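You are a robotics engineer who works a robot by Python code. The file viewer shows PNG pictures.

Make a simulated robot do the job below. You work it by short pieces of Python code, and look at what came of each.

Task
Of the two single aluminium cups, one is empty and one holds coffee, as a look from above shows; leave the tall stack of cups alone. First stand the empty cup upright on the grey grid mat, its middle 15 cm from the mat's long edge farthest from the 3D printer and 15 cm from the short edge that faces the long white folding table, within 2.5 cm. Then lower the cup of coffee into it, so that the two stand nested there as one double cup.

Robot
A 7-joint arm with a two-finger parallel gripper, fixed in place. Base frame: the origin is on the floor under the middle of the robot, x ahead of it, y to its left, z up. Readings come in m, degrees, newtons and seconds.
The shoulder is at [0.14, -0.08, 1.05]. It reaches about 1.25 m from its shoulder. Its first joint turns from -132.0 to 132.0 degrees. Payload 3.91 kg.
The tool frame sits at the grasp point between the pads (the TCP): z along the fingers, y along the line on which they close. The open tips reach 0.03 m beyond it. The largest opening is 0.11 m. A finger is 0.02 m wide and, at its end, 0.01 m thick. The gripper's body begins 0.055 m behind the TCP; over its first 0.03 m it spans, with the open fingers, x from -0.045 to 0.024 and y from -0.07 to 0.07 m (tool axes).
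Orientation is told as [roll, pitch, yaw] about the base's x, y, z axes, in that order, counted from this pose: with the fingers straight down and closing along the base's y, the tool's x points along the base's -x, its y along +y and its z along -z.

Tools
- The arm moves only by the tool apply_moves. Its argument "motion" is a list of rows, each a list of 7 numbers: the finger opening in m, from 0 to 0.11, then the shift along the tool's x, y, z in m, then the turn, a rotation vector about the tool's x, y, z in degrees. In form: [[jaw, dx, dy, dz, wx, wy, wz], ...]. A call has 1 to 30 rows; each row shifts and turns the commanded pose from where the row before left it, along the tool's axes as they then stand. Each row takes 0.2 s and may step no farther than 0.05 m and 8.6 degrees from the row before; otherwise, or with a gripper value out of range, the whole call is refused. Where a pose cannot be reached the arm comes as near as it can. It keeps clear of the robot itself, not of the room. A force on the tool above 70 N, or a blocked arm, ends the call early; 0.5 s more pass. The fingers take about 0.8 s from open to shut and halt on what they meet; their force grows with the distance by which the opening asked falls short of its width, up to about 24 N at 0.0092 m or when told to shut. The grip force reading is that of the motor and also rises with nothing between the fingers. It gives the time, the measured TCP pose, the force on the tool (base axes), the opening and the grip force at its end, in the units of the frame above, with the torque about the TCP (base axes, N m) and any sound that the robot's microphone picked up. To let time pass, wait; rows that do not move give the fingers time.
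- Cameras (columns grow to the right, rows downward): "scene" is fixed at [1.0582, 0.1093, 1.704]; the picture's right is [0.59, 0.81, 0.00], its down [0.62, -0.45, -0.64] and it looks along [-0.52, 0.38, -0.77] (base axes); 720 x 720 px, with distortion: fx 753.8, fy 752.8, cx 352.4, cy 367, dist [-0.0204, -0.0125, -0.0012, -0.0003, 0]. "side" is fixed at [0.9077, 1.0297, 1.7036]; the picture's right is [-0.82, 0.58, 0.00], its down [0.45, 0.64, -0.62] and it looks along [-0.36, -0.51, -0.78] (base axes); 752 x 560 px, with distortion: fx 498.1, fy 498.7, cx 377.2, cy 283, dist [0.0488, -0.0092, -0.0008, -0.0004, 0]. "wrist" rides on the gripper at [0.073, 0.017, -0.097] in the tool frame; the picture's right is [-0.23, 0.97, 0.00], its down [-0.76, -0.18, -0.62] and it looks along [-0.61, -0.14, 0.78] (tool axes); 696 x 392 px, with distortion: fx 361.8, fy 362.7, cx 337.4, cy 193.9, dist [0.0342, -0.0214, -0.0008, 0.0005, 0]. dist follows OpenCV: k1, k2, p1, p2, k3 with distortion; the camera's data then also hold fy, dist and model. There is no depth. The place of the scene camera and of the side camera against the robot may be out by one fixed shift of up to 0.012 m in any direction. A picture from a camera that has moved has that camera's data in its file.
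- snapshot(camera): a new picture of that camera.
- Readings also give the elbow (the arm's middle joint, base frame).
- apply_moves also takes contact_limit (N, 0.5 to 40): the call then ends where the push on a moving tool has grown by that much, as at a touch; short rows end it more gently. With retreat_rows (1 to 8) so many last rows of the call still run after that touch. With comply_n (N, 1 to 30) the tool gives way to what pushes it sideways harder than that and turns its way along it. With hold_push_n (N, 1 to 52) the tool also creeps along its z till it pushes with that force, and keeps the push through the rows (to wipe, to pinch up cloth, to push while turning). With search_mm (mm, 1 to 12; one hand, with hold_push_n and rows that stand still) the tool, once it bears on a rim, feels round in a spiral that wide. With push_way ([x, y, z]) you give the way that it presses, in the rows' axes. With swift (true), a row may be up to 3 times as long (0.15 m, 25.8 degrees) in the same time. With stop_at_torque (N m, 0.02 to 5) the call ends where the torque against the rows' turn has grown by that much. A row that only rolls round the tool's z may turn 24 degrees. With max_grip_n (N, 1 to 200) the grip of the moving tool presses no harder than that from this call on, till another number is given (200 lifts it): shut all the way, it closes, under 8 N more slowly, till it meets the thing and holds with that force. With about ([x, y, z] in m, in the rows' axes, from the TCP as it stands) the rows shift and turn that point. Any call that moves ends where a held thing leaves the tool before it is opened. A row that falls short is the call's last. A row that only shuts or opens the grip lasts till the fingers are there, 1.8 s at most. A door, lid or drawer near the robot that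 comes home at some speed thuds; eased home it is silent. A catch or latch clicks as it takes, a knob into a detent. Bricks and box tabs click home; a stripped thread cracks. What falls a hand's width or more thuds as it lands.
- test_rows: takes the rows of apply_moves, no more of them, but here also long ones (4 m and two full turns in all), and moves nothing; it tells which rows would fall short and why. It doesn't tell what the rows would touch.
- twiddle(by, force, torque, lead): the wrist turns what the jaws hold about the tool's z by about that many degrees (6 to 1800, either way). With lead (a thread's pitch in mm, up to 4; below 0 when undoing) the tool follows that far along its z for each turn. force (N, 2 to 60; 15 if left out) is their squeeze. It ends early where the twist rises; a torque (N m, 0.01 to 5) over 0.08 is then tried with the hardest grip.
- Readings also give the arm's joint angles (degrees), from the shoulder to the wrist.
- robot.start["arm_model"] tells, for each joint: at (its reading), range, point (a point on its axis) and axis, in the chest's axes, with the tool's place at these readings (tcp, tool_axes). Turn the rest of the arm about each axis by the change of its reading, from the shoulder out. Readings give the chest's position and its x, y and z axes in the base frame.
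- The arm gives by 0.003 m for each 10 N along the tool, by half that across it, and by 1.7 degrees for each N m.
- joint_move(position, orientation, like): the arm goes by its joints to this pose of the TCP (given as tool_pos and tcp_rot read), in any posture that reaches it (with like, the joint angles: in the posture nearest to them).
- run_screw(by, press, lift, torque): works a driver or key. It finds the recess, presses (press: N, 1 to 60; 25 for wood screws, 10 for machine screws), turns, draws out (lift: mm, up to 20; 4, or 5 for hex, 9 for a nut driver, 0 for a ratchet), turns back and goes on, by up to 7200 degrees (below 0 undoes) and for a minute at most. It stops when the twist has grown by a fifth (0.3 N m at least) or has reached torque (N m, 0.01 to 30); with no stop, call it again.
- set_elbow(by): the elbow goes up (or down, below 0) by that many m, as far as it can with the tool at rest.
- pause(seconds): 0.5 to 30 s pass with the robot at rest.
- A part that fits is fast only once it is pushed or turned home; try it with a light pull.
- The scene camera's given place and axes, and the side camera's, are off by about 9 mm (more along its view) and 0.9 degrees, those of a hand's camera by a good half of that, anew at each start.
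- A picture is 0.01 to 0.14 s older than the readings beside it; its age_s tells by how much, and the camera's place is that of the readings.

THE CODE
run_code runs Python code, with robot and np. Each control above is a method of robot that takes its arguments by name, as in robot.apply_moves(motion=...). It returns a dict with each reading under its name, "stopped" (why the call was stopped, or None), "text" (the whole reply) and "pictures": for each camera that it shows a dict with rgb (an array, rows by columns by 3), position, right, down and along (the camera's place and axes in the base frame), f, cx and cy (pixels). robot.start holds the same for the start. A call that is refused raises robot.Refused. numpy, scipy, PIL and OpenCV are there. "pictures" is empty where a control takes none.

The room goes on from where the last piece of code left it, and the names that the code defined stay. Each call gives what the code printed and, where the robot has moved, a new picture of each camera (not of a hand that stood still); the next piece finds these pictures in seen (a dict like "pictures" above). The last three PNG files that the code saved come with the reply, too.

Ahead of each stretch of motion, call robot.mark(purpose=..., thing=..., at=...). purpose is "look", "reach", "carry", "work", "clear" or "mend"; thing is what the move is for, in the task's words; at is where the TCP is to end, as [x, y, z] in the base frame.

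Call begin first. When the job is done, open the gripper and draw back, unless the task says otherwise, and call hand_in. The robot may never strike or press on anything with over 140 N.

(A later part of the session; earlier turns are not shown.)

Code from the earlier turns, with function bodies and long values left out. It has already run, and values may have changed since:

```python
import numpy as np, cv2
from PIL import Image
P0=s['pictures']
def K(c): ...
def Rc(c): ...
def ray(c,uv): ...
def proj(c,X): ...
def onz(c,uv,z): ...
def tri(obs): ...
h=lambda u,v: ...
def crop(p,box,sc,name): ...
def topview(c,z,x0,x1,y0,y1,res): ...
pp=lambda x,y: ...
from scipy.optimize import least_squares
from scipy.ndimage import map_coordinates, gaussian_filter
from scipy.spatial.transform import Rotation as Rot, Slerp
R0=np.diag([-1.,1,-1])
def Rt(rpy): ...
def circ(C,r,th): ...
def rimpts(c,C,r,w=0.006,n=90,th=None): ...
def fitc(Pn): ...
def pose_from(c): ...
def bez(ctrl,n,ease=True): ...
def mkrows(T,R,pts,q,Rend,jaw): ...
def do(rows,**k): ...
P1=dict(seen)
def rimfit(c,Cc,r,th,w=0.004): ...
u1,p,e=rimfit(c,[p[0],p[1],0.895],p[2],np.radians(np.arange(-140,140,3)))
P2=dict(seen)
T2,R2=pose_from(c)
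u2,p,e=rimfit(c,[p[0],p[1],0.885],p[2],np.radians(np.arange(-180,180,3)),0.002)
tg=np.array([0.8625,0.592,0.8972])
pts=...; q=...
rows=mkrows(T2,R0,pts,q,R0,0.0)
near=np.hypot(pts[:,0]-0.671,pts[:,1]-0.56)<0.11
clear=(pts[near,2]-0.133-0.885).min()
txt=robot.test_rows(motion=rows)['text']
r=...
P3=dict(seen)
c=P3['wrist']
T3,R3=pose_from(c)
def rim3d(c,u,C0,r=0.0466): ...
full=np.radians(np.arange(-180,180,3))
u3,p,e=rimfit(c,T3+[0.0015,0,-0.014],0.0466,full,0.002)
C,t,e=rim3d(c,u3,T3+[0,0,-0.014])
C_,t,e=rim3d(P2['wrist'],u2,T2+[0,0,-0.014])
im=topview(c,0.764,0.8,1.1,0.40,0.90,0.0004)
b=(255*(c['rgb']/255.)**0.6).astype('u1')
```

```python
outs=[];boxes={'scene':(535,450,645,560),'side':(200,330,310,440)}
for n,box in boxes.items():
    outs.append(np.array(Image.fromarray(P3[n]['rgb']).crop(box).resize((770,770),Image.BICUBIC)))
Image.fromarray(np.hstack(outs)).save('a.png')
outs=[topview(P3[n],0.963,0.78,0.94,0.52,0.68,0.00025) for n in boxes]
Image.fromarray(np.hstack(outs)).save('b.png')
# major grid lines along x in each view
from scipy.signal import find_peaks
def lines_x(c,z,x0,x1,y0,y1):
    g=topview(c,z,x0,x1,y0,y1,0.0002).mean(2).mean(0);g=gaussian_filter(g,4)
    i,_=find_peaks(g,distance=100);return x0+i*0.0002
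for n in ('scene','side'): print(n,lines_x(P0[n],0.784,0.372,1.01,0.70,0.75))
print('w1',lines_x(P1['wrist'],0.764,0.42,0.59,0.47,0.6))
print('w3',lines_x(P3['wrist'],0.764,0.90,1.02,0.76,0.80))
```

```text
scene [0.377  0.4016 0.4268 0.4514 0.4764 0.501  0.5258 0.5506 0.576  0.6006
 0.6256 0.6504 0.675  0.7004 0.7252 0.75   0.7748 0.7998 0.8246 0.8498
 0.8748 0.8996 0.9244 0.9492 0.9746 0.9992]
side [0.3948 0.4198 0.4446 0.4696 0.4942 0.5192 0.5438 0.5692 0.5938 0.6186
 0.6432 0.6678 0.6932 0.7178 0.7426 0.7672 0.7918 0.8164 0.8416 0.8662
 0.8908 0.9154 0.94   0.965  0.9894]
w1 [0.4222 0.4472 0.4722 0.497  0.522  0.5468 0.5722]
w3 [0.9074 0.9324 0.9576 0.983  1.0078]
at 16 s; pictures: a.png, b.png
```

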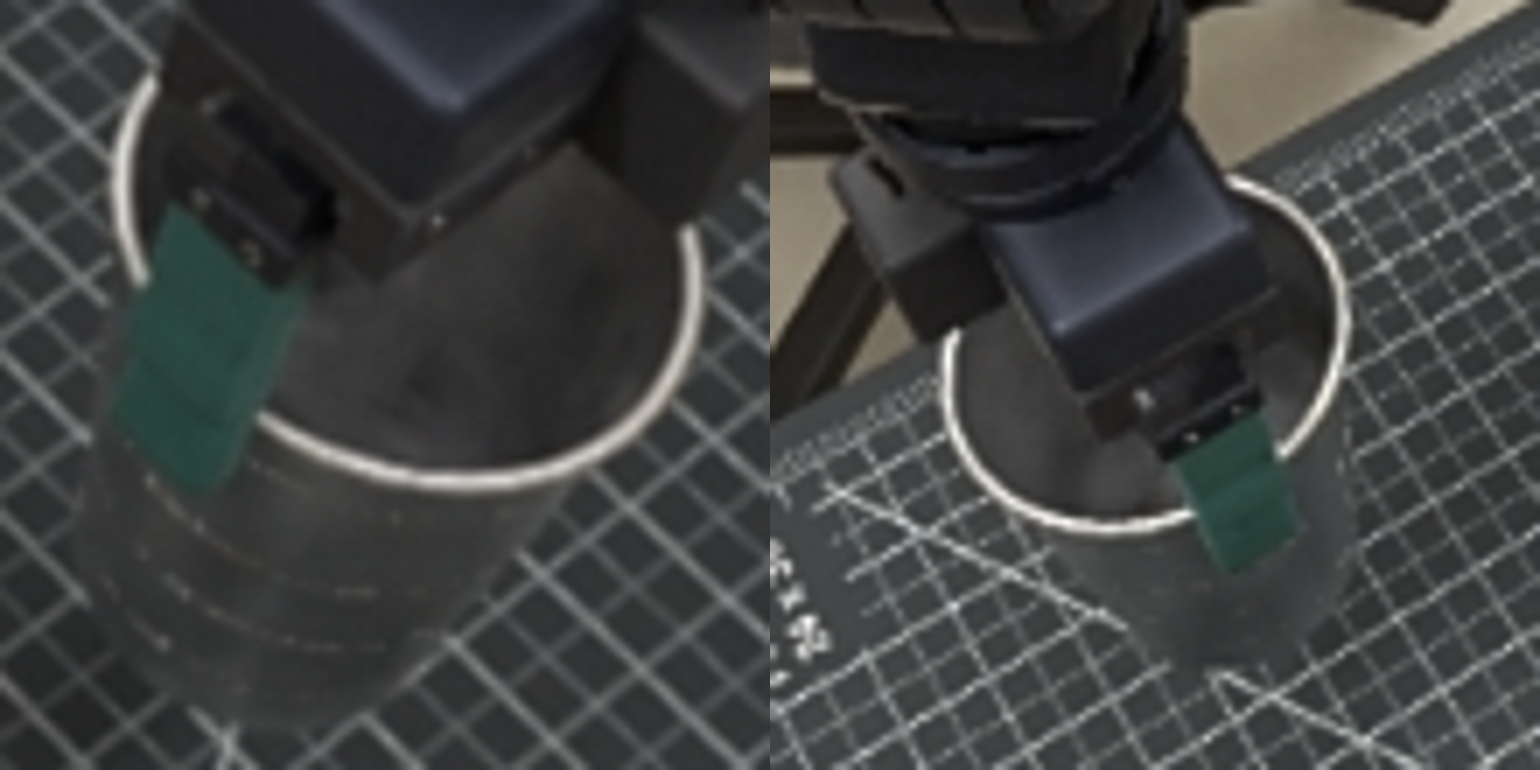

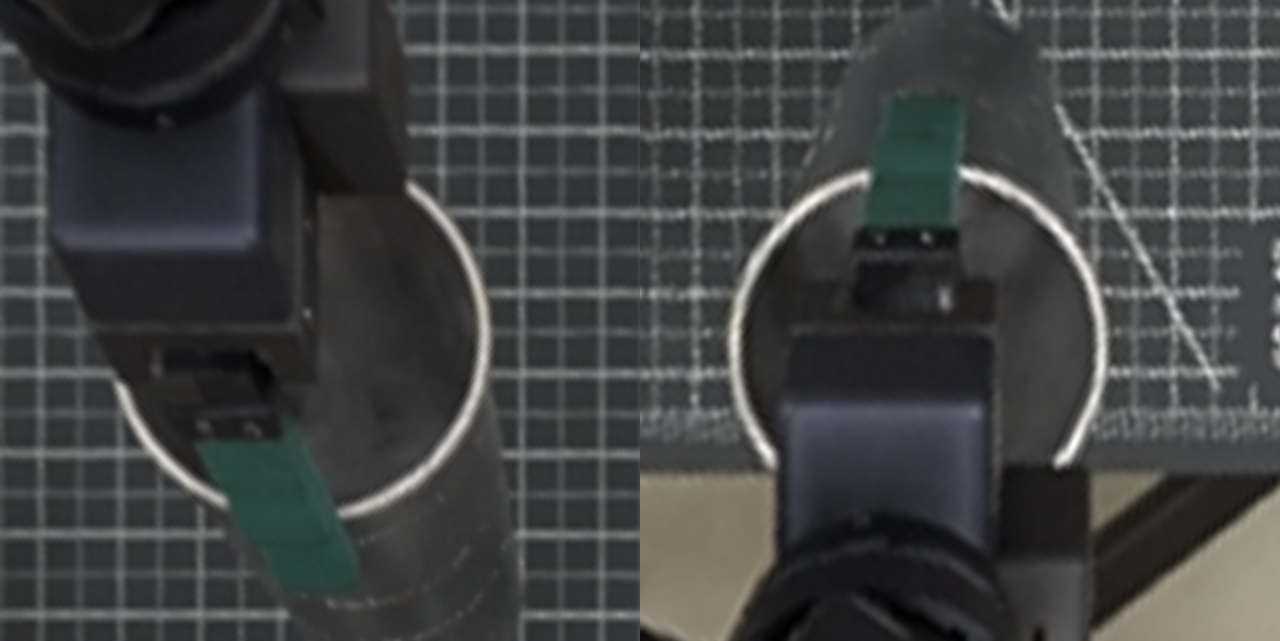

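```python
g=T3+[0.011,0.0005,-0.060]
robot.mark(purpose='carry',thing='the empty cup',at=[float(g[0]),float(g[1]),0.898])
pts,q=bez([T3,[g[0],g[1],0.94],g],7)
r=do(mkrows(T3,R0,pts,q,R0,0.0))
r=do([[0,0,0,0.0015,0,0,0]]*8,contact_limit=2.0)
```

```text
time: 17.6
tool_pos: [0.8736, 0.5927, 0.9064]
tcp_rot: [0.1, 0.0, 0.0]
force: [-0.3, -0.6, -0.3]
torque: [-0.03, 0.03, -0.02]
width: 0.0902
gripper_force: 6.1
joint angles: [-37.0, 65.9, 15.0, 44.4, -14.5, 71.1, 48.1]
elbow: [0.5396, 0.2375, 1.2334]
joints allow a turn about the tool's z of: [140.0, -230.0]
chest position: [0.1398, 0.0001, 1.0503]
chest axes: [[1.0, -0.0002, -0.0001], [0.0002, 1.0, 0.0], [0.0001, 0.0, 1.0]] 
stopped: None
time: 19.7
tool_pos: [0.8742, 0.5913, 0.8969]
tcp_rot: [0.1, 0.0, 0.0]
force: [-0.7, -1.7, 0.5]
torque: [0.01, 0.01, -0.02]
width: 0.0901
gripper_force: 6.0
joint angles: [-37.0, 66.2, 14.9, 44.8, -14.5, 70.4, 48.1]
elbow: [0.5397, 0.2408, 1.2297]
joints allow a turn about the tool's z of: [140.0, -230.0]
chest position: [0.1398, 0.0001, 1.0503]
chest axes: [[1.0, -0.0002, -0.0001], [0.0002, 1.0, 0.0], [0.0001, 0.0, 1.0]]
stopped in row 8: the force on the tool changed by as much as was asked; the commanded pose now lies on the row's line, as far along as the tool got 
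stopped: stopped in row 8: the force on the tool changed by as much as was asked; the commanded pose now lies on the row's line, as far along as the tool got
at 20 s; pictures: scene, wrist, side
```

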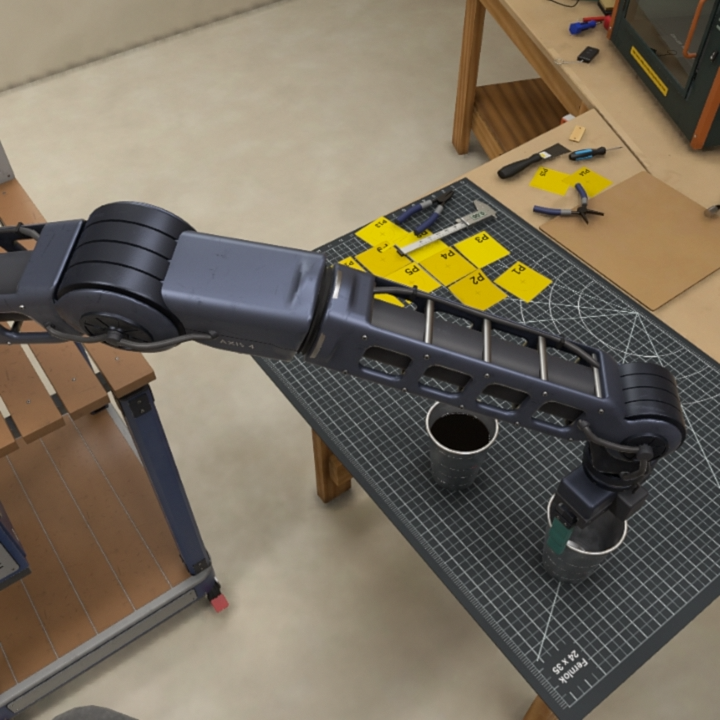

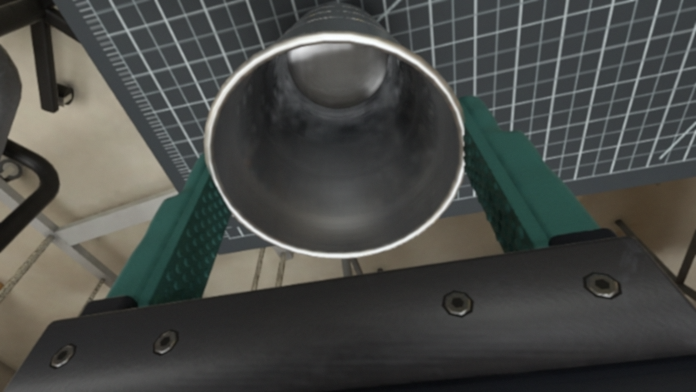

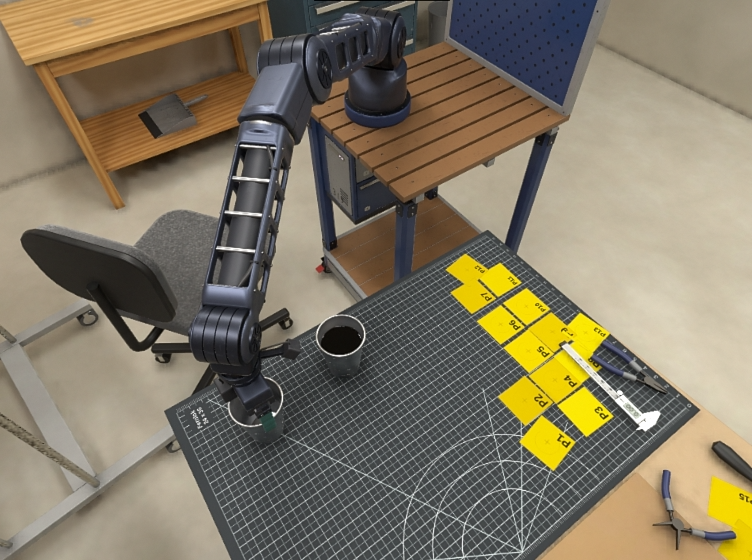

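```python
P4=dict(seen);c=P4['wrist']
T4,R4=pose_from(c);print(T4)
u4,p,e=rimfit(c,T4+[0.002,-0.001,-0.015],0.0466,full,0.002)
C4,t,e=rim3d(c,u4,T4+[0,0,-0.014]);print('set',C4,C4-T4,t,e)
robot.mark(purpose='clear',thing='the empty cup',at=[float(T4[0]),float(T4[1]),0.95])
r=do([[0.11,0,0,0,0,0,0]])
assert r['width']>0.107
g=np.array([0.679,0.562,0.955])
pts,q=bez([T4,T4+[0,0,0.06],T4+[0,0,0.095],[0.78,0.578,0.985],[0.69,0.563,0.985],g],14)
print(pts[:6])
robot.mark(purpose='reach',thing='the cup of coffee',at=[0.68,0.562,0.905])
r=do(mkrows(T4,R0,pts,q,R0,0.11))
```

```text
[0.8743 0.5933 0.8962]
set [0.8763 0.5921 0.8813] [ 0.002  -0.0012 -0.0149] [-0.943  -0.7062] 9.199067869906236e-05
time: 20.2
tool_pos: [0.8743, 0.5913, 0.8965]
tcp_rot: [0.1, 0.0, 0.0]
force: [0.2, 0.8, 0.2]
mean force: [-0.02, -0.07, 0.63]
torque: [0.01, 0.0, -0.02]
width: 0.1101
gripper_force: 0.0
joint angles: [-37.0, 66.2, 14.9, 44.7, -14.5, 70.4, 48.1]
elbow: [0.5397, 0.2408, 1.2297]
joints allow a turn about the tool's z of: [140.0, -230.0]
chest position: [0.1398, 0.0001, 1.0503]
chest axes: [[1.0, -0.0002, -0.0001], [0.0002, 1.0, 0.0], [0.0001, 0.0, 1.0]] 
stopped: None
[[0.8743 0.5933 0.8995]
 [0.8742 0.5933 0.9091]
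 [0.8734 0.5931 0.9246]
 [0.8686 0.5924 0.9446]
 [0.8535 0.5899 0.9637]
 [0.8288 0.5859 0.9749]]
time: 23.5
tool_pos: [0.6787, 0.5595, 0.9554]
tcp_rot: [0.1, 0.0, 0.0]
force: [-0.7, -0.6, -0.7]
torque: [-0.02, 0.0, 0.01]
width: 0.1101
gripper_force: 0.0
joint angles: [-39.9, 44.3, 16.0, 82.0, -13.5, 55.6, 59.1]
elbow: [0.4454, 0.1906, 1.4043]
joints allow a turn about the tool's z of: [160.0, -260.0]
chest position: [0.1398, 0.0001, 1.0503]
chest axes: [[1.0, -0.0002, -0.0001], [0.0002, 1.0, 0.0], [0.0001, 0.0, 1.0]] 
stopped: None
at 24 s; pictures: scene, wrist, side
```

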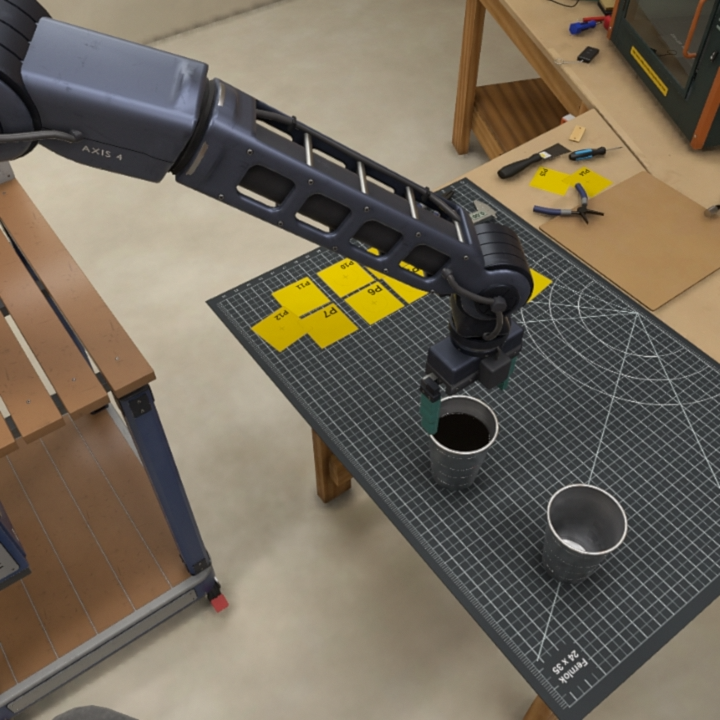

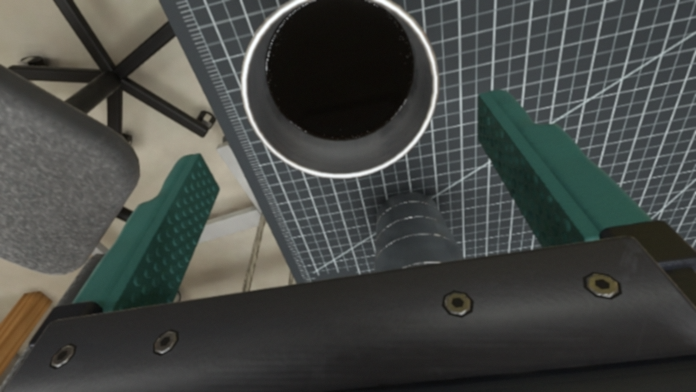

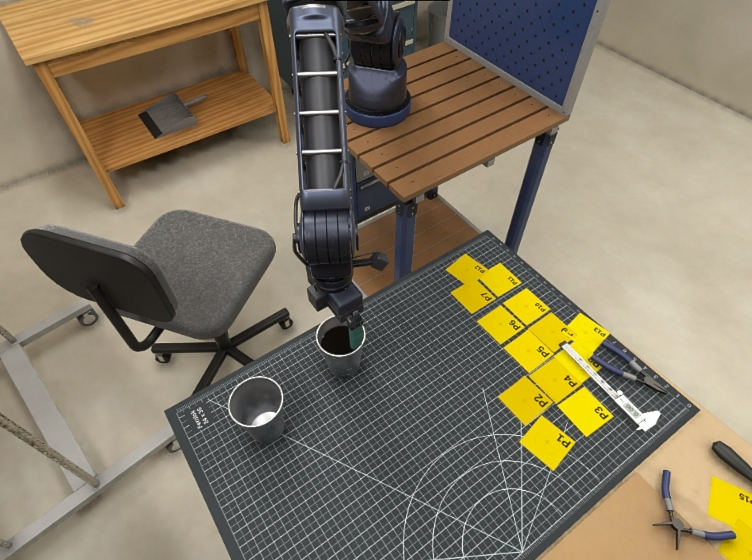

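```python
P5=dict(seen);c=P5['wrist']
T5,R5=pose_from(c);print(T5)
p,_=fitc(onz(c,[(244,85),(436,85),(338,175),(275,15)],0.882))
u5,p,e=rimfit(c,[p[0],p[1],0.882],p[2],np.radians(np.arange(-140,140,3)),0.003)
print(p,e);C5,t,e=rim3d(c,u5,[p[0],p[1],0.882]);print('coffee',C5,C5-T5,t,e)
# empty cup before / after release in the fixed cameras
for n,th in (('scene',np.radians(np.r_[-70:45:3,-160:-120:3])),('side',np.radians(np.r_[-30:70:3,110:210:3]))):
    for nm,PP in (('held',P4),('free',P5)):
        cc=PP[n];C0=onz(cc,(587,519) if n=='scene' else (256,402),0.896)[0]
        u,p,e=rimfit(cc,C0,0.046,th);print(n,nm,p,e)
for z in (0.86,0.855,0.85,0.845): print(z,fitc(onz(c,[(266,70),(413,65),(338,139),(285,115),(395,110)],z))[0])
outs=[np.array(Image.fromarray(P5['scene']['rgb']).crop((530,478,640,588)).resize((770,770),Image.BICUBIC)),np.array(Image.fromarray(c['rgb']).crop((360,170,470,280)).resize((770,770),Image.BICUBIC))]
Image.fromarray((255*(np.hstack(outs)/255.)**0.7).astype('u1')).save('a.png')
```

```text
[0.6782 0.5615 0.9565]
[0.6791 0.5622 0.047 ] 6.22240962960853e-05
coffee [0.6786 0.5623 0.8836] [ 0.0004  0.0009 -0.0729] [ 0.5569 -0.1651] 5.0902082149539146e-05
scene held [0.8661 0.5973 0.0461] 0.00013718710894693176
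scene free [0.866  0.5974 0.0462] 7.074104232908385e-05
side held [0.86   0.593  0.0459] 0.0001044429889568918
side free [0.8599 0.5934 0.0459] 9.160157419541362e-05
0.86 [0.675  0.563  0.0392]
0.855 [0.6768 0.5626 0.0402]
0.85 [0.6787 0.5623 0.0412]
0.845 [0.6805 0.5619 0.0422]
at 24 s; pictures: a.png
```

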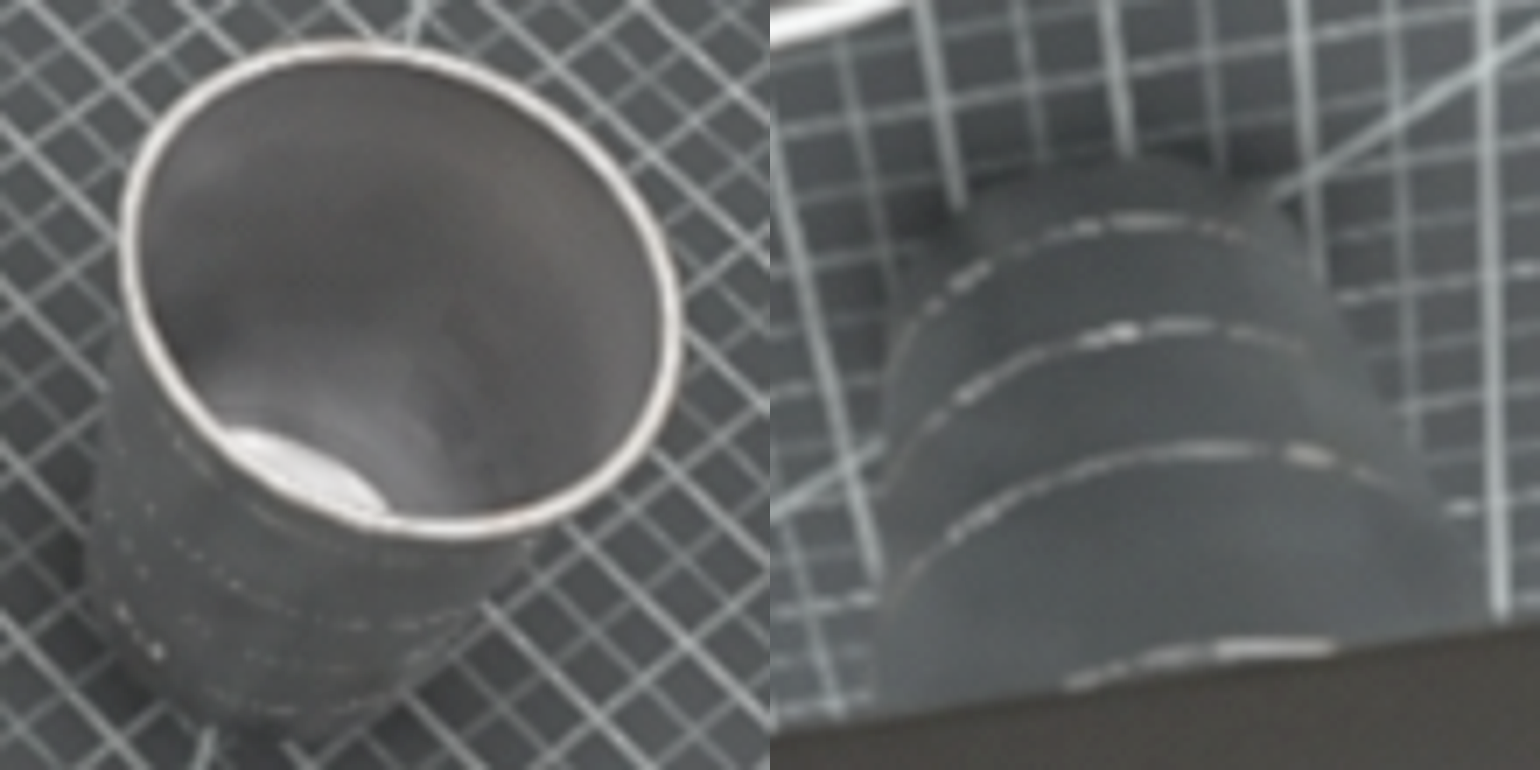

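```python
g=np.array([0.6787,0.5625,0.9038])
pts,q=bez([T5,[g[0],g[1],0.935],g],7)
robot.mark(purpose='reach',thing='the cup of coffee',at=g.tolist())
r=do(mkrows(T5,R0,pts,q,R0,0.11))
c=robot.snapshot(camera='wrist')['pictures']['wrist']
T6,R6=pose_from(c)
u6,p,e=rimfit(c,T6+[0,0,-0.021],0.0466,full,0.003)
C6,t,e=rim3d(c,u6,T6+[0,0,-0.021]);print('coffee',T6,C6,C6-T6,t,e)
d=C6-T6
if abs(d[0])<0.0025 and abs(d[1])<0.0025 and -0.0228<d[2]<-0.0185:
    r=do([[0,0,0,0,0,0,0]],max_grip_n=13)
    if 0.087<r['width']<0.096:
        robot.mark(purpose='carry',thing='the cup of coffee',at=[0.876,0.593,0.915])
        pts,q=bez([T6,T6+[0,0,0.015]],4)
        r=do(mkrows(T6,R0,pts,q,R0,0.0))
```

```text
time: 25.4
tool_pos: [0.6795, 0.5614, 0.9023]
tcp_rot: [0.1, 0.0, 0.0]
force: [0.0, -0.3, -0.6]
torque: [-0.02, 0.03, -0.02]
width: 0.1101
gripper_force: 0.1
joint angles: [-40.5, 47.5, 15.0, 82.8, -14.1, 51.6, 59.6]
elbow: [0.4585, 0.2053, 1.3844]
joints allow a turn about the tool's z of: [160.0, -260.0]
chest position: [0.1398, 0.0001, 1.0503]
chest axes: [[1.0, -0.0002, -0.0001], [0.0002, 1.0, 0.0], [0.0001, 0.0, 1.0]] 
stopped: None
coffee [0.6804 0.5622 0.9037] [0.68   0.562  0.8839] [-0.0004 -0.0002 -0.0199] [ 0.2113 -0.1809] 8.211447261027155e-05
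time: 27.1
tool_pos: [0.6782, 0.5602, 0.9011]
tcp_rot: [0.0, 0.0, 0.0]
force: [-0.5, 0.5, -0.3]
mean force: [-0.07, 0.23, 0.05]
torque: [0.01, 0.02, 0.0]
width: 0.0894
gripper_force: 11.4
joint angles: [-40.5, 47.6, 14.9, 82.6, -14.1, 51.7, 59.6]
elbow: [0.4576, 0.2093, 1.3808]
joints allow a turn about the tool's z of: [160.0, -260.0]
chest position: [0.1398, 0.0001, 1.0503]
chest axes: [[1.0, -0.0002, -0.0001], [0.0002, 1.0, 0.0], [0.0001, 0.0, 1.0]] 
stopped: None
time: 28.3
tool_pos: [0.6781, 0.5606, 0.9172]
tcp_rot: [0.0, 0.0, 0.0]
force: [1.2, -0.3, -4.4]
torque: [0.0, -0.05, 0.01]
width: 0.0893
gripper_force: 11.0
joint angles: [-40.4, 46.5, 15.1, 82.6, -13.8, 52.8, 59.4]
elbow: [0.4541, 0.2014, 1.3896]
joints allow a turn about the tool's z of: [160.0, -260.0]
chest position: [0.1398, 0.0002, 1.0503]
chest axes: [[1.0, -0.0002, -0.0001], [0.0002, 1.0, -0.0001], [0.0001, 0.0001, 1.0]] 
stopped: None
at 28 s; pictures: scene, wrist, side
```

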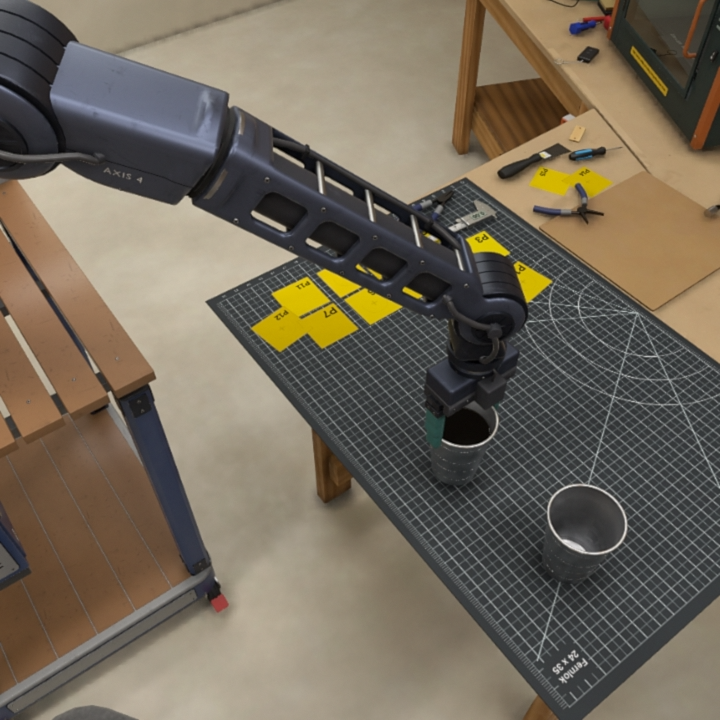

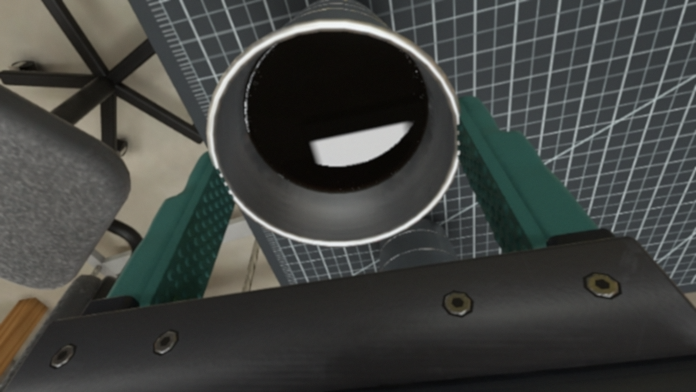

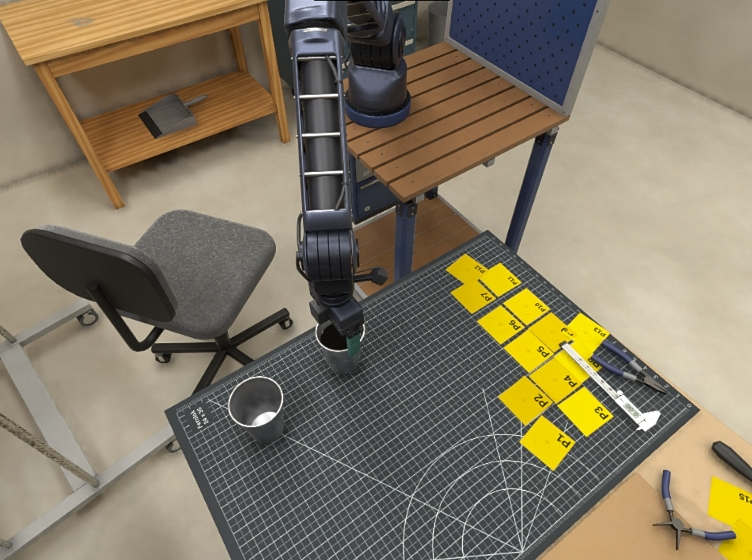

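```python
def held(c):
    T,R=pose_from(c)
    u,p,e=rimfit(c,T+[0,0,-0.021],0.0466,full,0.003)
    C,t,e=rim3d(c,u,T+[0,0,-0.021]);print('T',T,'rim',C,'rel',C-T,'tilt',t,e);return T,C,t
P7=dict(seen);T7,C7,t7=held(P7['wrist'])
E=np.array([0.8763,0.5924,0.882])
g=np.array([*(E[:2]-(C7-T7)[:2]),1.04])
pts,q=bez([T7,T7+[0,0,0.13],[0.70,0.565,1.085],[0.80,0.581,1.07],[g[0],g[1],1.075],g],26)
print(pts, np.hypot(pts[:,0]-E[0],pts[:,1]-E[1]), pts[:,2]-0.143-0.884)
rows=mkrows(T7,R0,pts,q,R0,0.0);print(robot.test_rows(motion=rows)['text'])
```

```text
T [0.6792 0.5611 0.9169] rim [0.6794 0.5597 0.8958] rel [ 0.0002 -0.0014 -0.0211] tilt [-1.6846 -0.8518] 8.905507633997015e-05
[[0.6792 0.5611 0.9181]
 [0.6792 0.5611 0.9215]
 [0.6792 0.5611 0.9273]
 [0.6794 0.5612 0.9352]
 [0.6797 0.5612 0.9452]
 [0.6803 0.5613 0.9571]
 [0.6815 0.5615 0.9706]
 [0.6836 0.5619 0.9857]
 [0.6871 0.5625 1.0018]
 [0.693  0.5635 1.0183]
 [0.7022 0.5651 1.0342]
 [0.7153 0.5672 1.0476]
 [0.7316 0.5699 1.0575]
 [0.7495 0.5729 1.0638]
 [0.7679 0.5759 1.0673]
 [0.786  0.5789 1.0689]
 [0.8033 0.5818 1.069 ]
 [0.8196 0.5844 1.0681]
 [0.8345 0.5869 1.0662]
 [0.8476 0.5891 1.0635]
 [0.8588 0.5909 1.0598]
 [0.8675 0.5924 1.0552]
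 [0.8731 0.5933 1.0497]
 [0.8755 0.5937 1.0446]
 [0.8761 0.5938 1.0412]
 [0.8761 0.5938 1.04  ]] [0.1996 0.1996 0.1995 0.1994 0.1991 0.1984 0.1973 0.1951 0.1915 0.1856
 0.1763 0.163  0.1465 0.1283 0.1097 0.0913 0.0737 0.0573 0.0422 0.0289
 0.0176 0.0088 0.0033 0.0015 0.0014 0.0014] [-0.1089 -0.1055 -0.0997 -0.0918 -0.0818 -0.0699 -0.0564 -0.0413 -0.0252
 -0.0087  0.0072  0.0206  0.0305  0.0368  0.0403  0.0419  0.042   0.0411
  0.0392  0.0365  0.0328  0.0282  0.0227  0.0176  0.0142  0.013 ]
every row is in reach
at 28 s; pictures: scene, wrist, side
```

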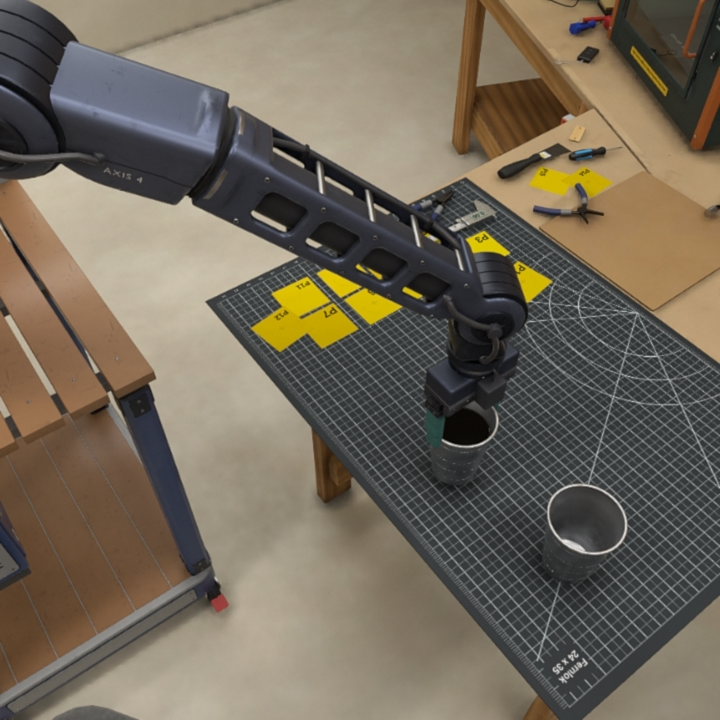

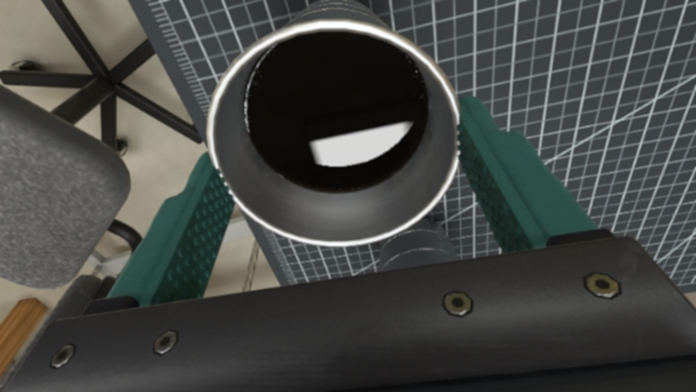

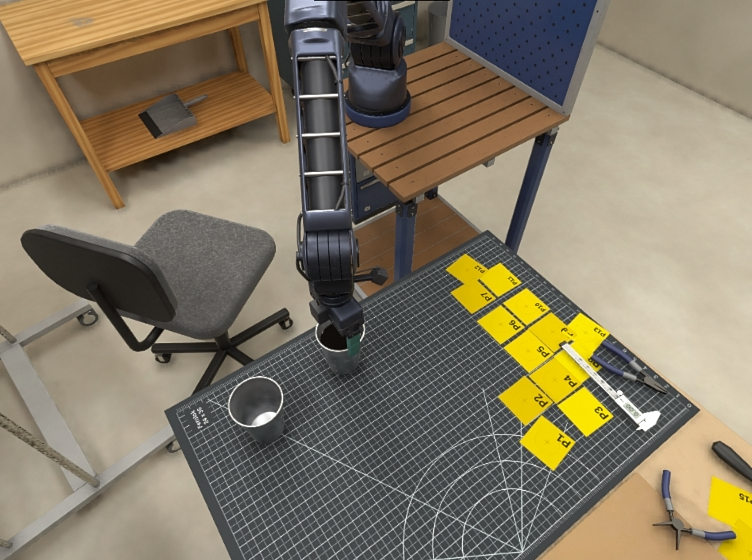

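```python
robot.mark(purpose='carry',thing='the cup of coffee',at=[0.876,0.593,0.915])
r=do(rows)
c=robot.snapshot(camera='wrist')['pictures']['wrist'];T8,C8,t8=held(c)
```

```text
time: 33.9
tool_pos: [0.8762, 0.5932, 1.0399]
tcp_rot: [0.0, 0.0, 0.0]
force: [0.4, 0.0, -4.1]
torque: [0.03, 0.0, 0.0]
width: 0.0893
gripper_force: 10.8
joint angles: [-38.4, 62.2, 13.7, 35.8, -12.2, 83.0, 46.4]
elbow: [0.522, 0.2355, 1.2647]
joints allow a turn about the tool's z of: [130.0, -230.0]
chest position: [0.1399, 0.0002, 1.0503]
chest axes: [[1.0, -0.0002, -0.0002], [0.0002, 1.0, -0.0001], [0.0002, 0.0001, 1.0]] 
stopped: None
T [0.8772 0.5942 1.0404] rim [0.8774 0.5928 1.0192] rel [ 0.0002 -0.0014 -0.0211] tilt [-1.9992 -0.8996] 8.38502692882756e-05
at 34 s; pictures: scene, wrist, side
```

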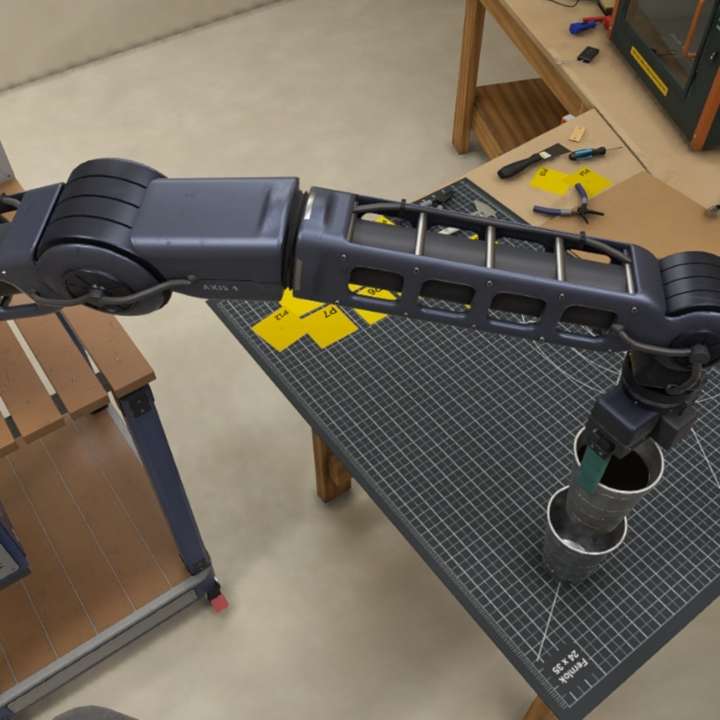

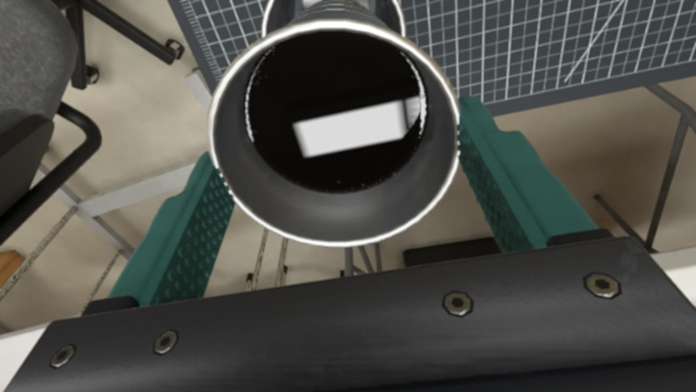

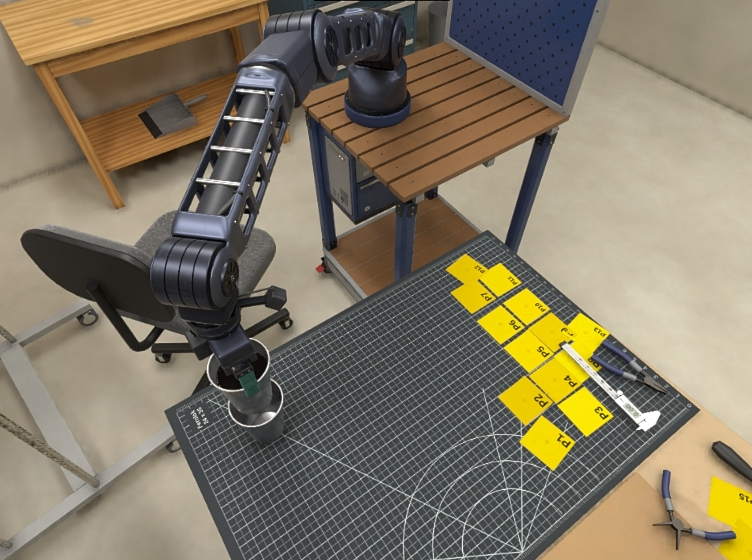

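```python
P8=dict(seen)
g=T8+[-0.0022,-0.001,0];g[2]=0.945
pts,q=bez([T8,[g[0],g[1],1.0],g],12)
robot.mark(purpose='carry',thing='the cup of coffee',at=[float(g[0]),float(g[1]),0.915])
r=do(mkrows(T8,R0,pts,q,R0,0.0))
if r['stopped'] is None and r['force'][2]<-2:
    r=do([[0,0,0,0.003,0,0,0]]*5+[[0,0,0,0.002,0,0,0]]*10,contact_limit=3.0)
c=robot.snapshot(camera='wrist')['pictures']['wrist'];T9,C9,t9=held(c)
crop(c,(160,0,540,280),4,'c.png')
```

```text
time: 37.1
tool_pos: [0.8732, 0.5936, 0.945]
tcp_rot: [0.0, 0.0, 0.0]
force: [0.4, -0.2, -3.7]
torque: [0.0, 0.01, 0.01]
width: 0.0894
gripper_force: 11.3
joint angles: [-37.3, 64.3, 15.0, 42.8, -14.1, 74.2, 47.9]
elbow: [0.535, 0.2344, 1.2476]
joints allow a turn about the tool's z of: [140.0, -230.0]
chest position: [0.1399, 0.0002, 1.0503]
chest axes: [[1.0, -0.0002, -0.0002], [0.0002, 1.0, -0.0001], [0.0002, 0.0001, 1.0]] 
stopped: None
time: 38.7
tool_pos: [0.8742, 0.5931, 0.9347]
tcp_rot: [0.0, 0.0, 0.0]
force: [0.2, 0.4, -4.1]
torque: [-0.03, 0.01, 0.0]
width: 0.0895
gripper_force: 11.8
joint angles: [-37.4, 64.7, 14.8, 43.0, -14.0, 73.6, 47.9]
elbow: [0.5385, 0.2375, 1.2428]
joints allow a turn about the tool's z of: [140.0, -230.0]
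chest position: [0.1399, 0.0002, 1.0503]
chest axes: [[1.0, -0.0002, -0.0002], [0.0002, 1.0, -0.0001], [0.0002, 0.0001, 1.0]]
stopped in row 6: the force on the tool changed by as much as was asked; the commanded pose now lies on the row's line, as far along as the tool got 
stopped: stopped in row 6: the force on the tool changed by as much as was asked; the commanded pose now lies on the row's line, as far along as the tool got
T [0.8751 0.594  0.9354] rim [0.8754 0.5927 0.9141] rel [ 0.0003 -0.0013 -0.0213] tilt [-1.9825 -0.5244] 8.883044476134042e-05
at 39 s; pictures: scene, wrist, side, c.png
```

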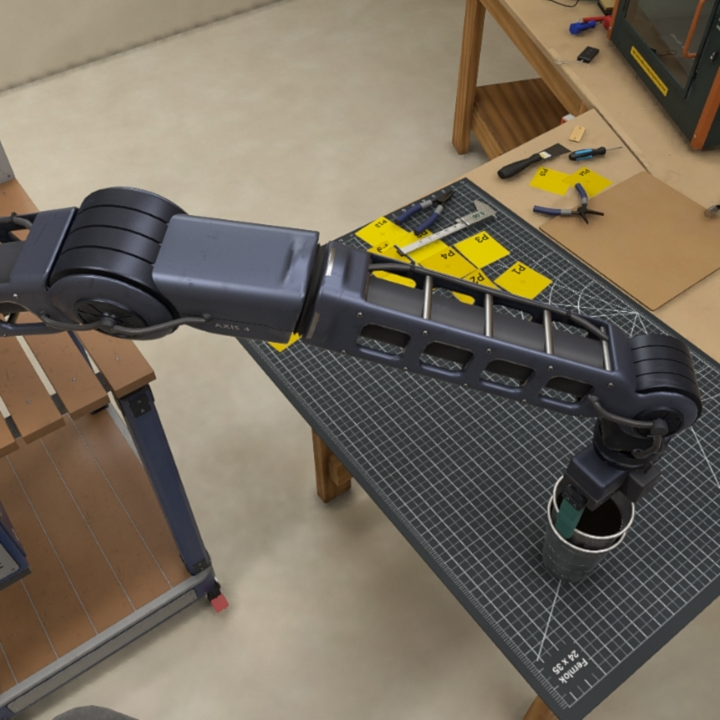

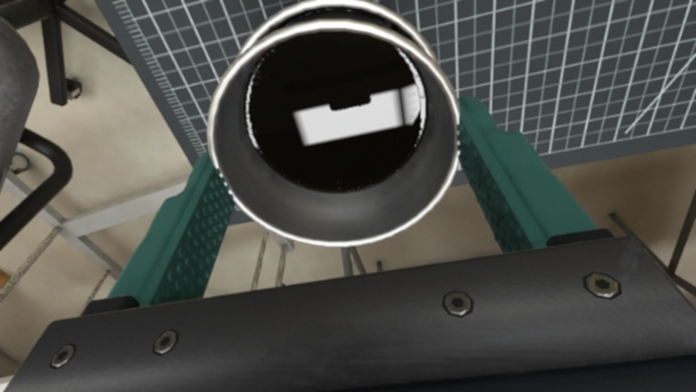

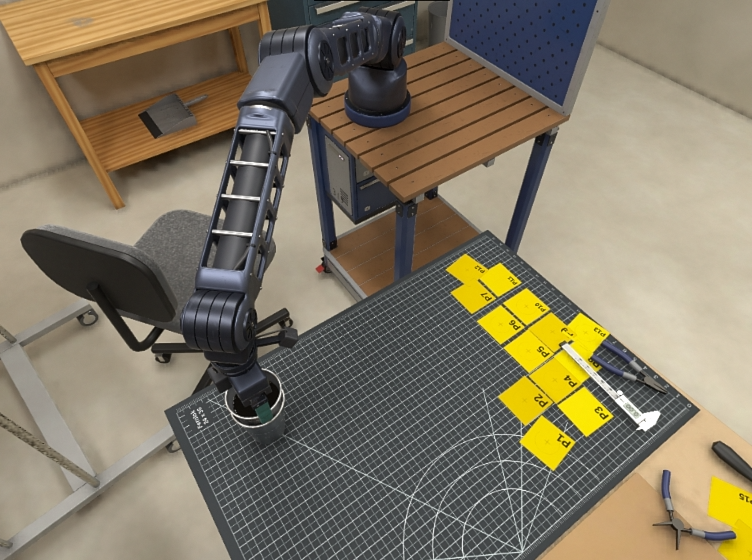

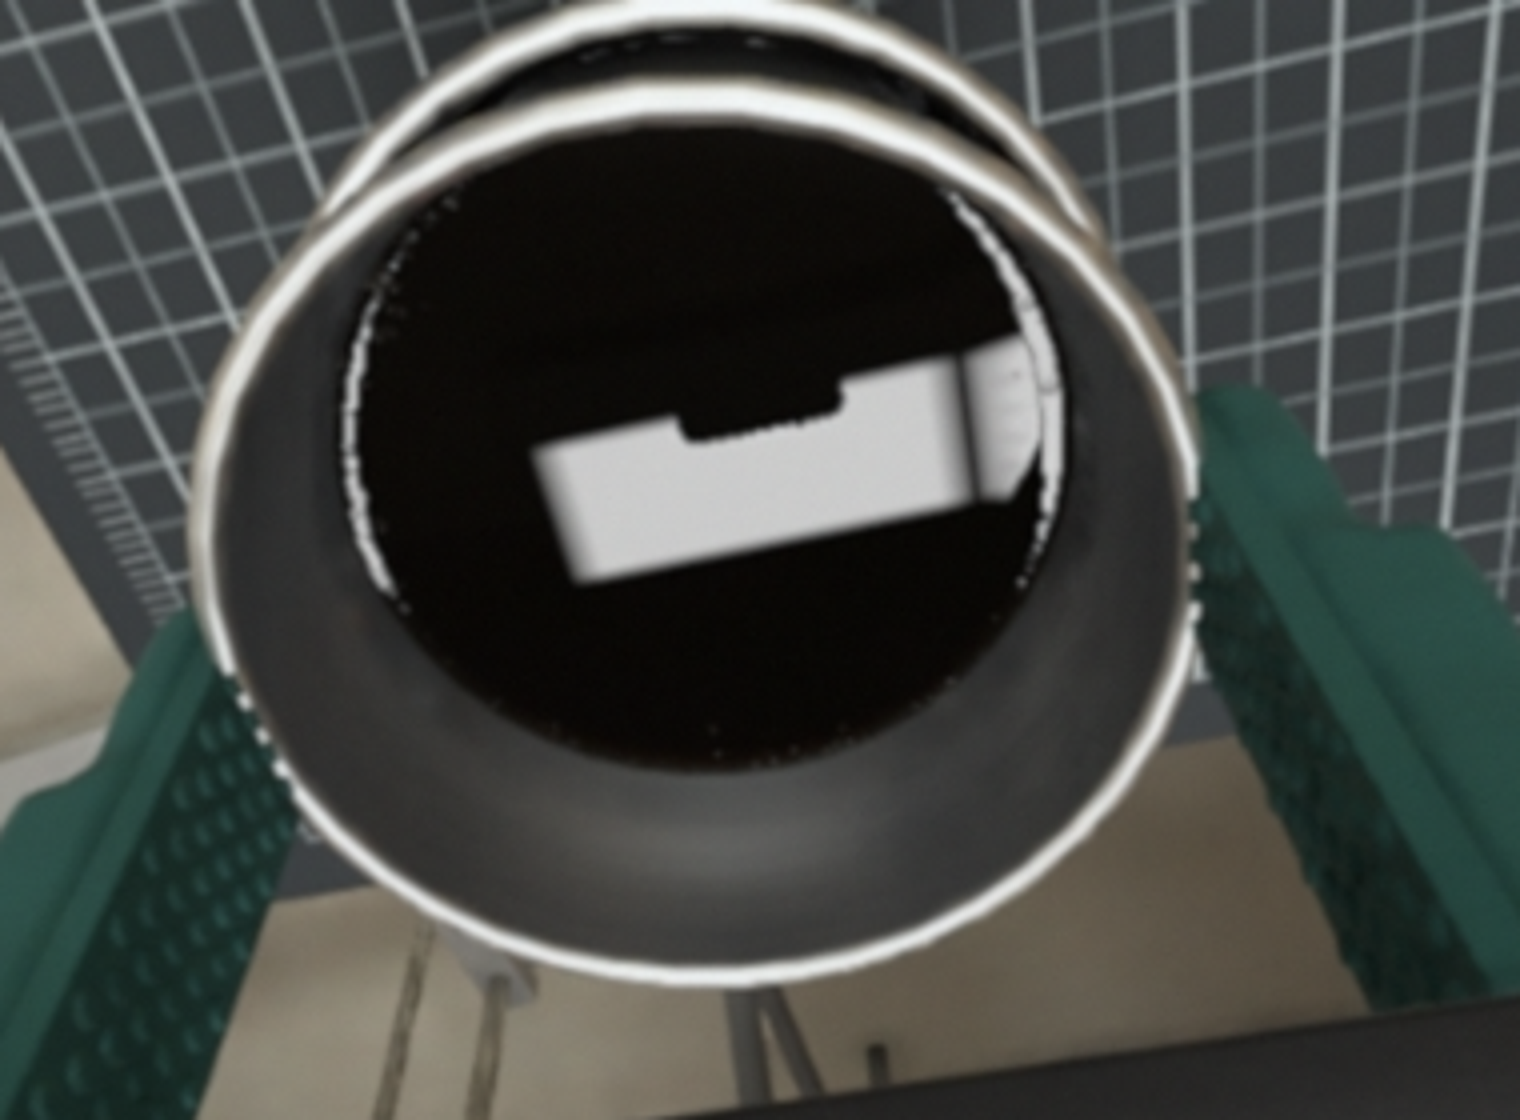

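```python
P9=dict(seen)
def lower(PP):
    for n,th in (('scene',np.radians(np.r_[-75:-10:2,-150:-125:2])),('side',np.radians(np.r_[15:70:2,115:150:2]))):
        res=[]
        for cc in (P5[n],PP[n]):
            C0=[0.866,0.5974,0.896] if n=='scene' else [0.8599,0.5934,0.896]
            u,v=rimpts(cc,C0,0.046,0.003,th=th);X=onz(cc,u,0.896)
            q=least_squares(lambda p:np.hypot(X[:,0]-p[0],X[:,1]-p[1])-0.046,C0[:2],loss='soft_l1',f_scale=0.0003);res.append(q.x)
        print(n,'lower cup moved',res[1]-res[0])
lower(P9)
c=P9['wrist']
u,v=rimpts(c,[0.8763,0.5924,0.8825],0.0466,0.003,th=np.radians(np.r_[145:180:2,205:240:2]));X=onz(c,u,0.8825)
print(least_squares(lambda p:np.hypot(X[:,0]-p[0],X[:,1]-p[1])-0.0466,[0.876,0.592],loss='soft_l1',f_scale=0.0003).x, fitc(X))
outs=[np.array(Image.fromarray(P9[n]['rgb']).crop(b).resize((770,770),Image.BICUBIC)) for n,b in (('scene',(532,475,642,585)),('side',(200,345,310,455)))]
Image.fromarray((255*(np.hstack(outs)/255.)**0.7).astype('u1')).save('a.png')
```

```text
scene lower cup moved [-0.0014  0.0019]
side lower cup moved [-0.0013  0.0022]
[0.8748 0.593 ] (array([0.8795, 0.5935, 0.0508]), np.float64(0.0002962958498785445))
at 39 s; pictures: a.png
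```

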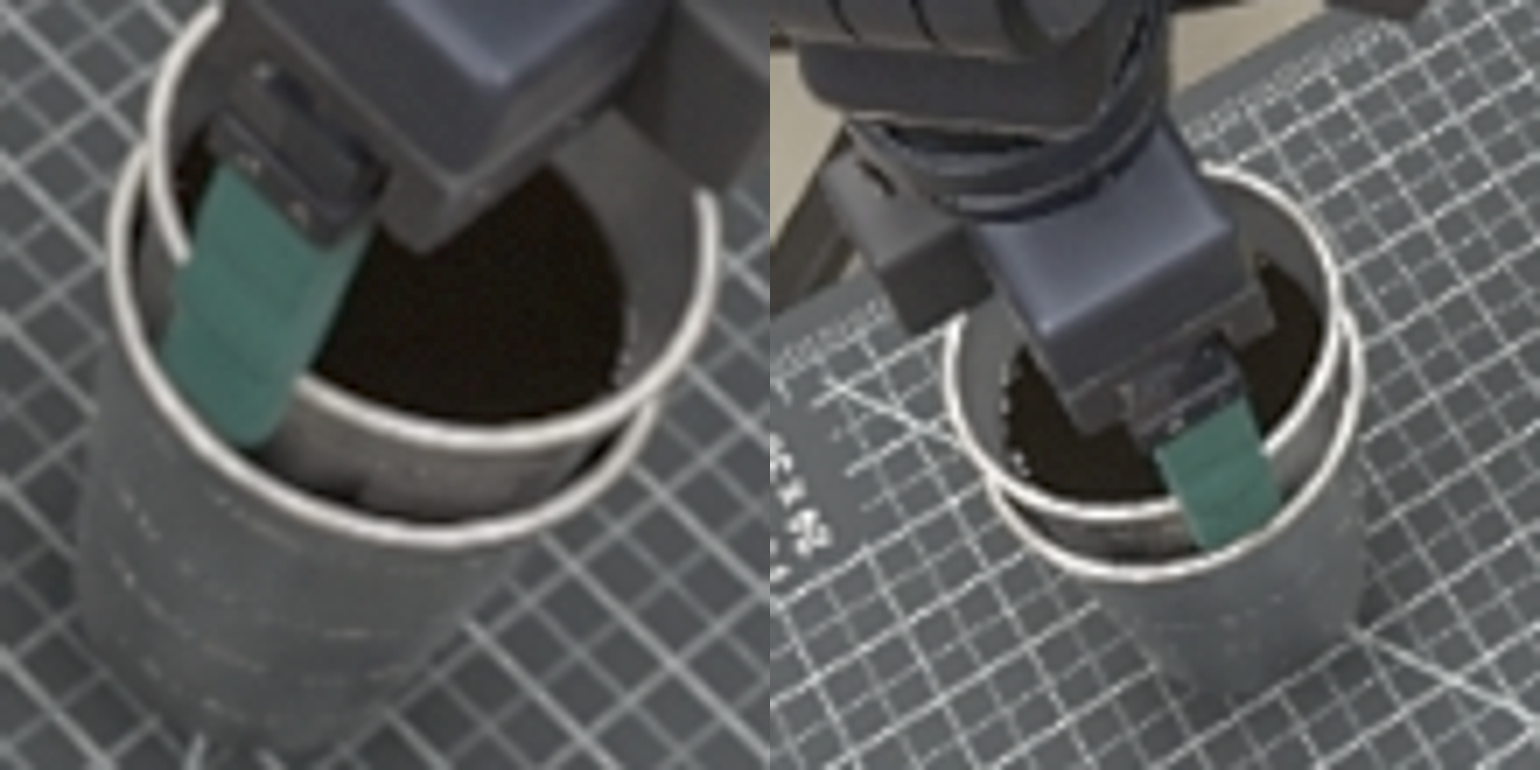

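```python
robot.mark(purpose='carry',thing='the cup of coffee',at=[0.875,0.594,0.915])
r=do([[0,0,0,0.0015,0,0,0]]*16,contact_limit=5.0)
c=robot.snapshot(camera='wrist')['pictures']['wrist'];T10,C10,t10=held(c)
crop(c,(160,0,540,280),4,'c.png')
```

```text
time: 40.0
tool_pos: [0.8732, 0.5934, 0.9354]
tcp_rot: [0.0, 0.0, 0.0]
force: [-1.2, -0.4, -3.7]
torque: [-0.02, 0.0, -0.02]
width: 0.0895
gripper_force: 11.9
joint angles: [-37.4, 64.7, 14.8, 43.2, -14.0, 73.5, 47.9]
elbow: [0.5345, 0.2369, 1.2438]
joints allow a turn about the tool's z of: [140.0, -230.0]
chest position: [0.1399, 0.0002, 1.0503]
chest axes: [[1.0, -0.0002, -0.0002], [0.0002, 1.0, -0.0001], [0.0002, 0.0001, 1.0]]
stopped in row 4: the force on the tool changed by as much as was asked; the commanded pose now lies on the row's line, as far along as the tool got 
stopped: stopped in row 4: the force on the tool changed by as much as was asked; the commanded pose now lies on the row's line, as far along as the tool got
T [0.8739 0.5947 0.9349] rim [0.8742 0.5933 0.9136] rel [ 0.0003 -0.0013 -0.0213] tilt [-1.7755 -0.4655] 8.592522669043784e-05
at 40 s; pictures: scene, wrist, side, c.png
```

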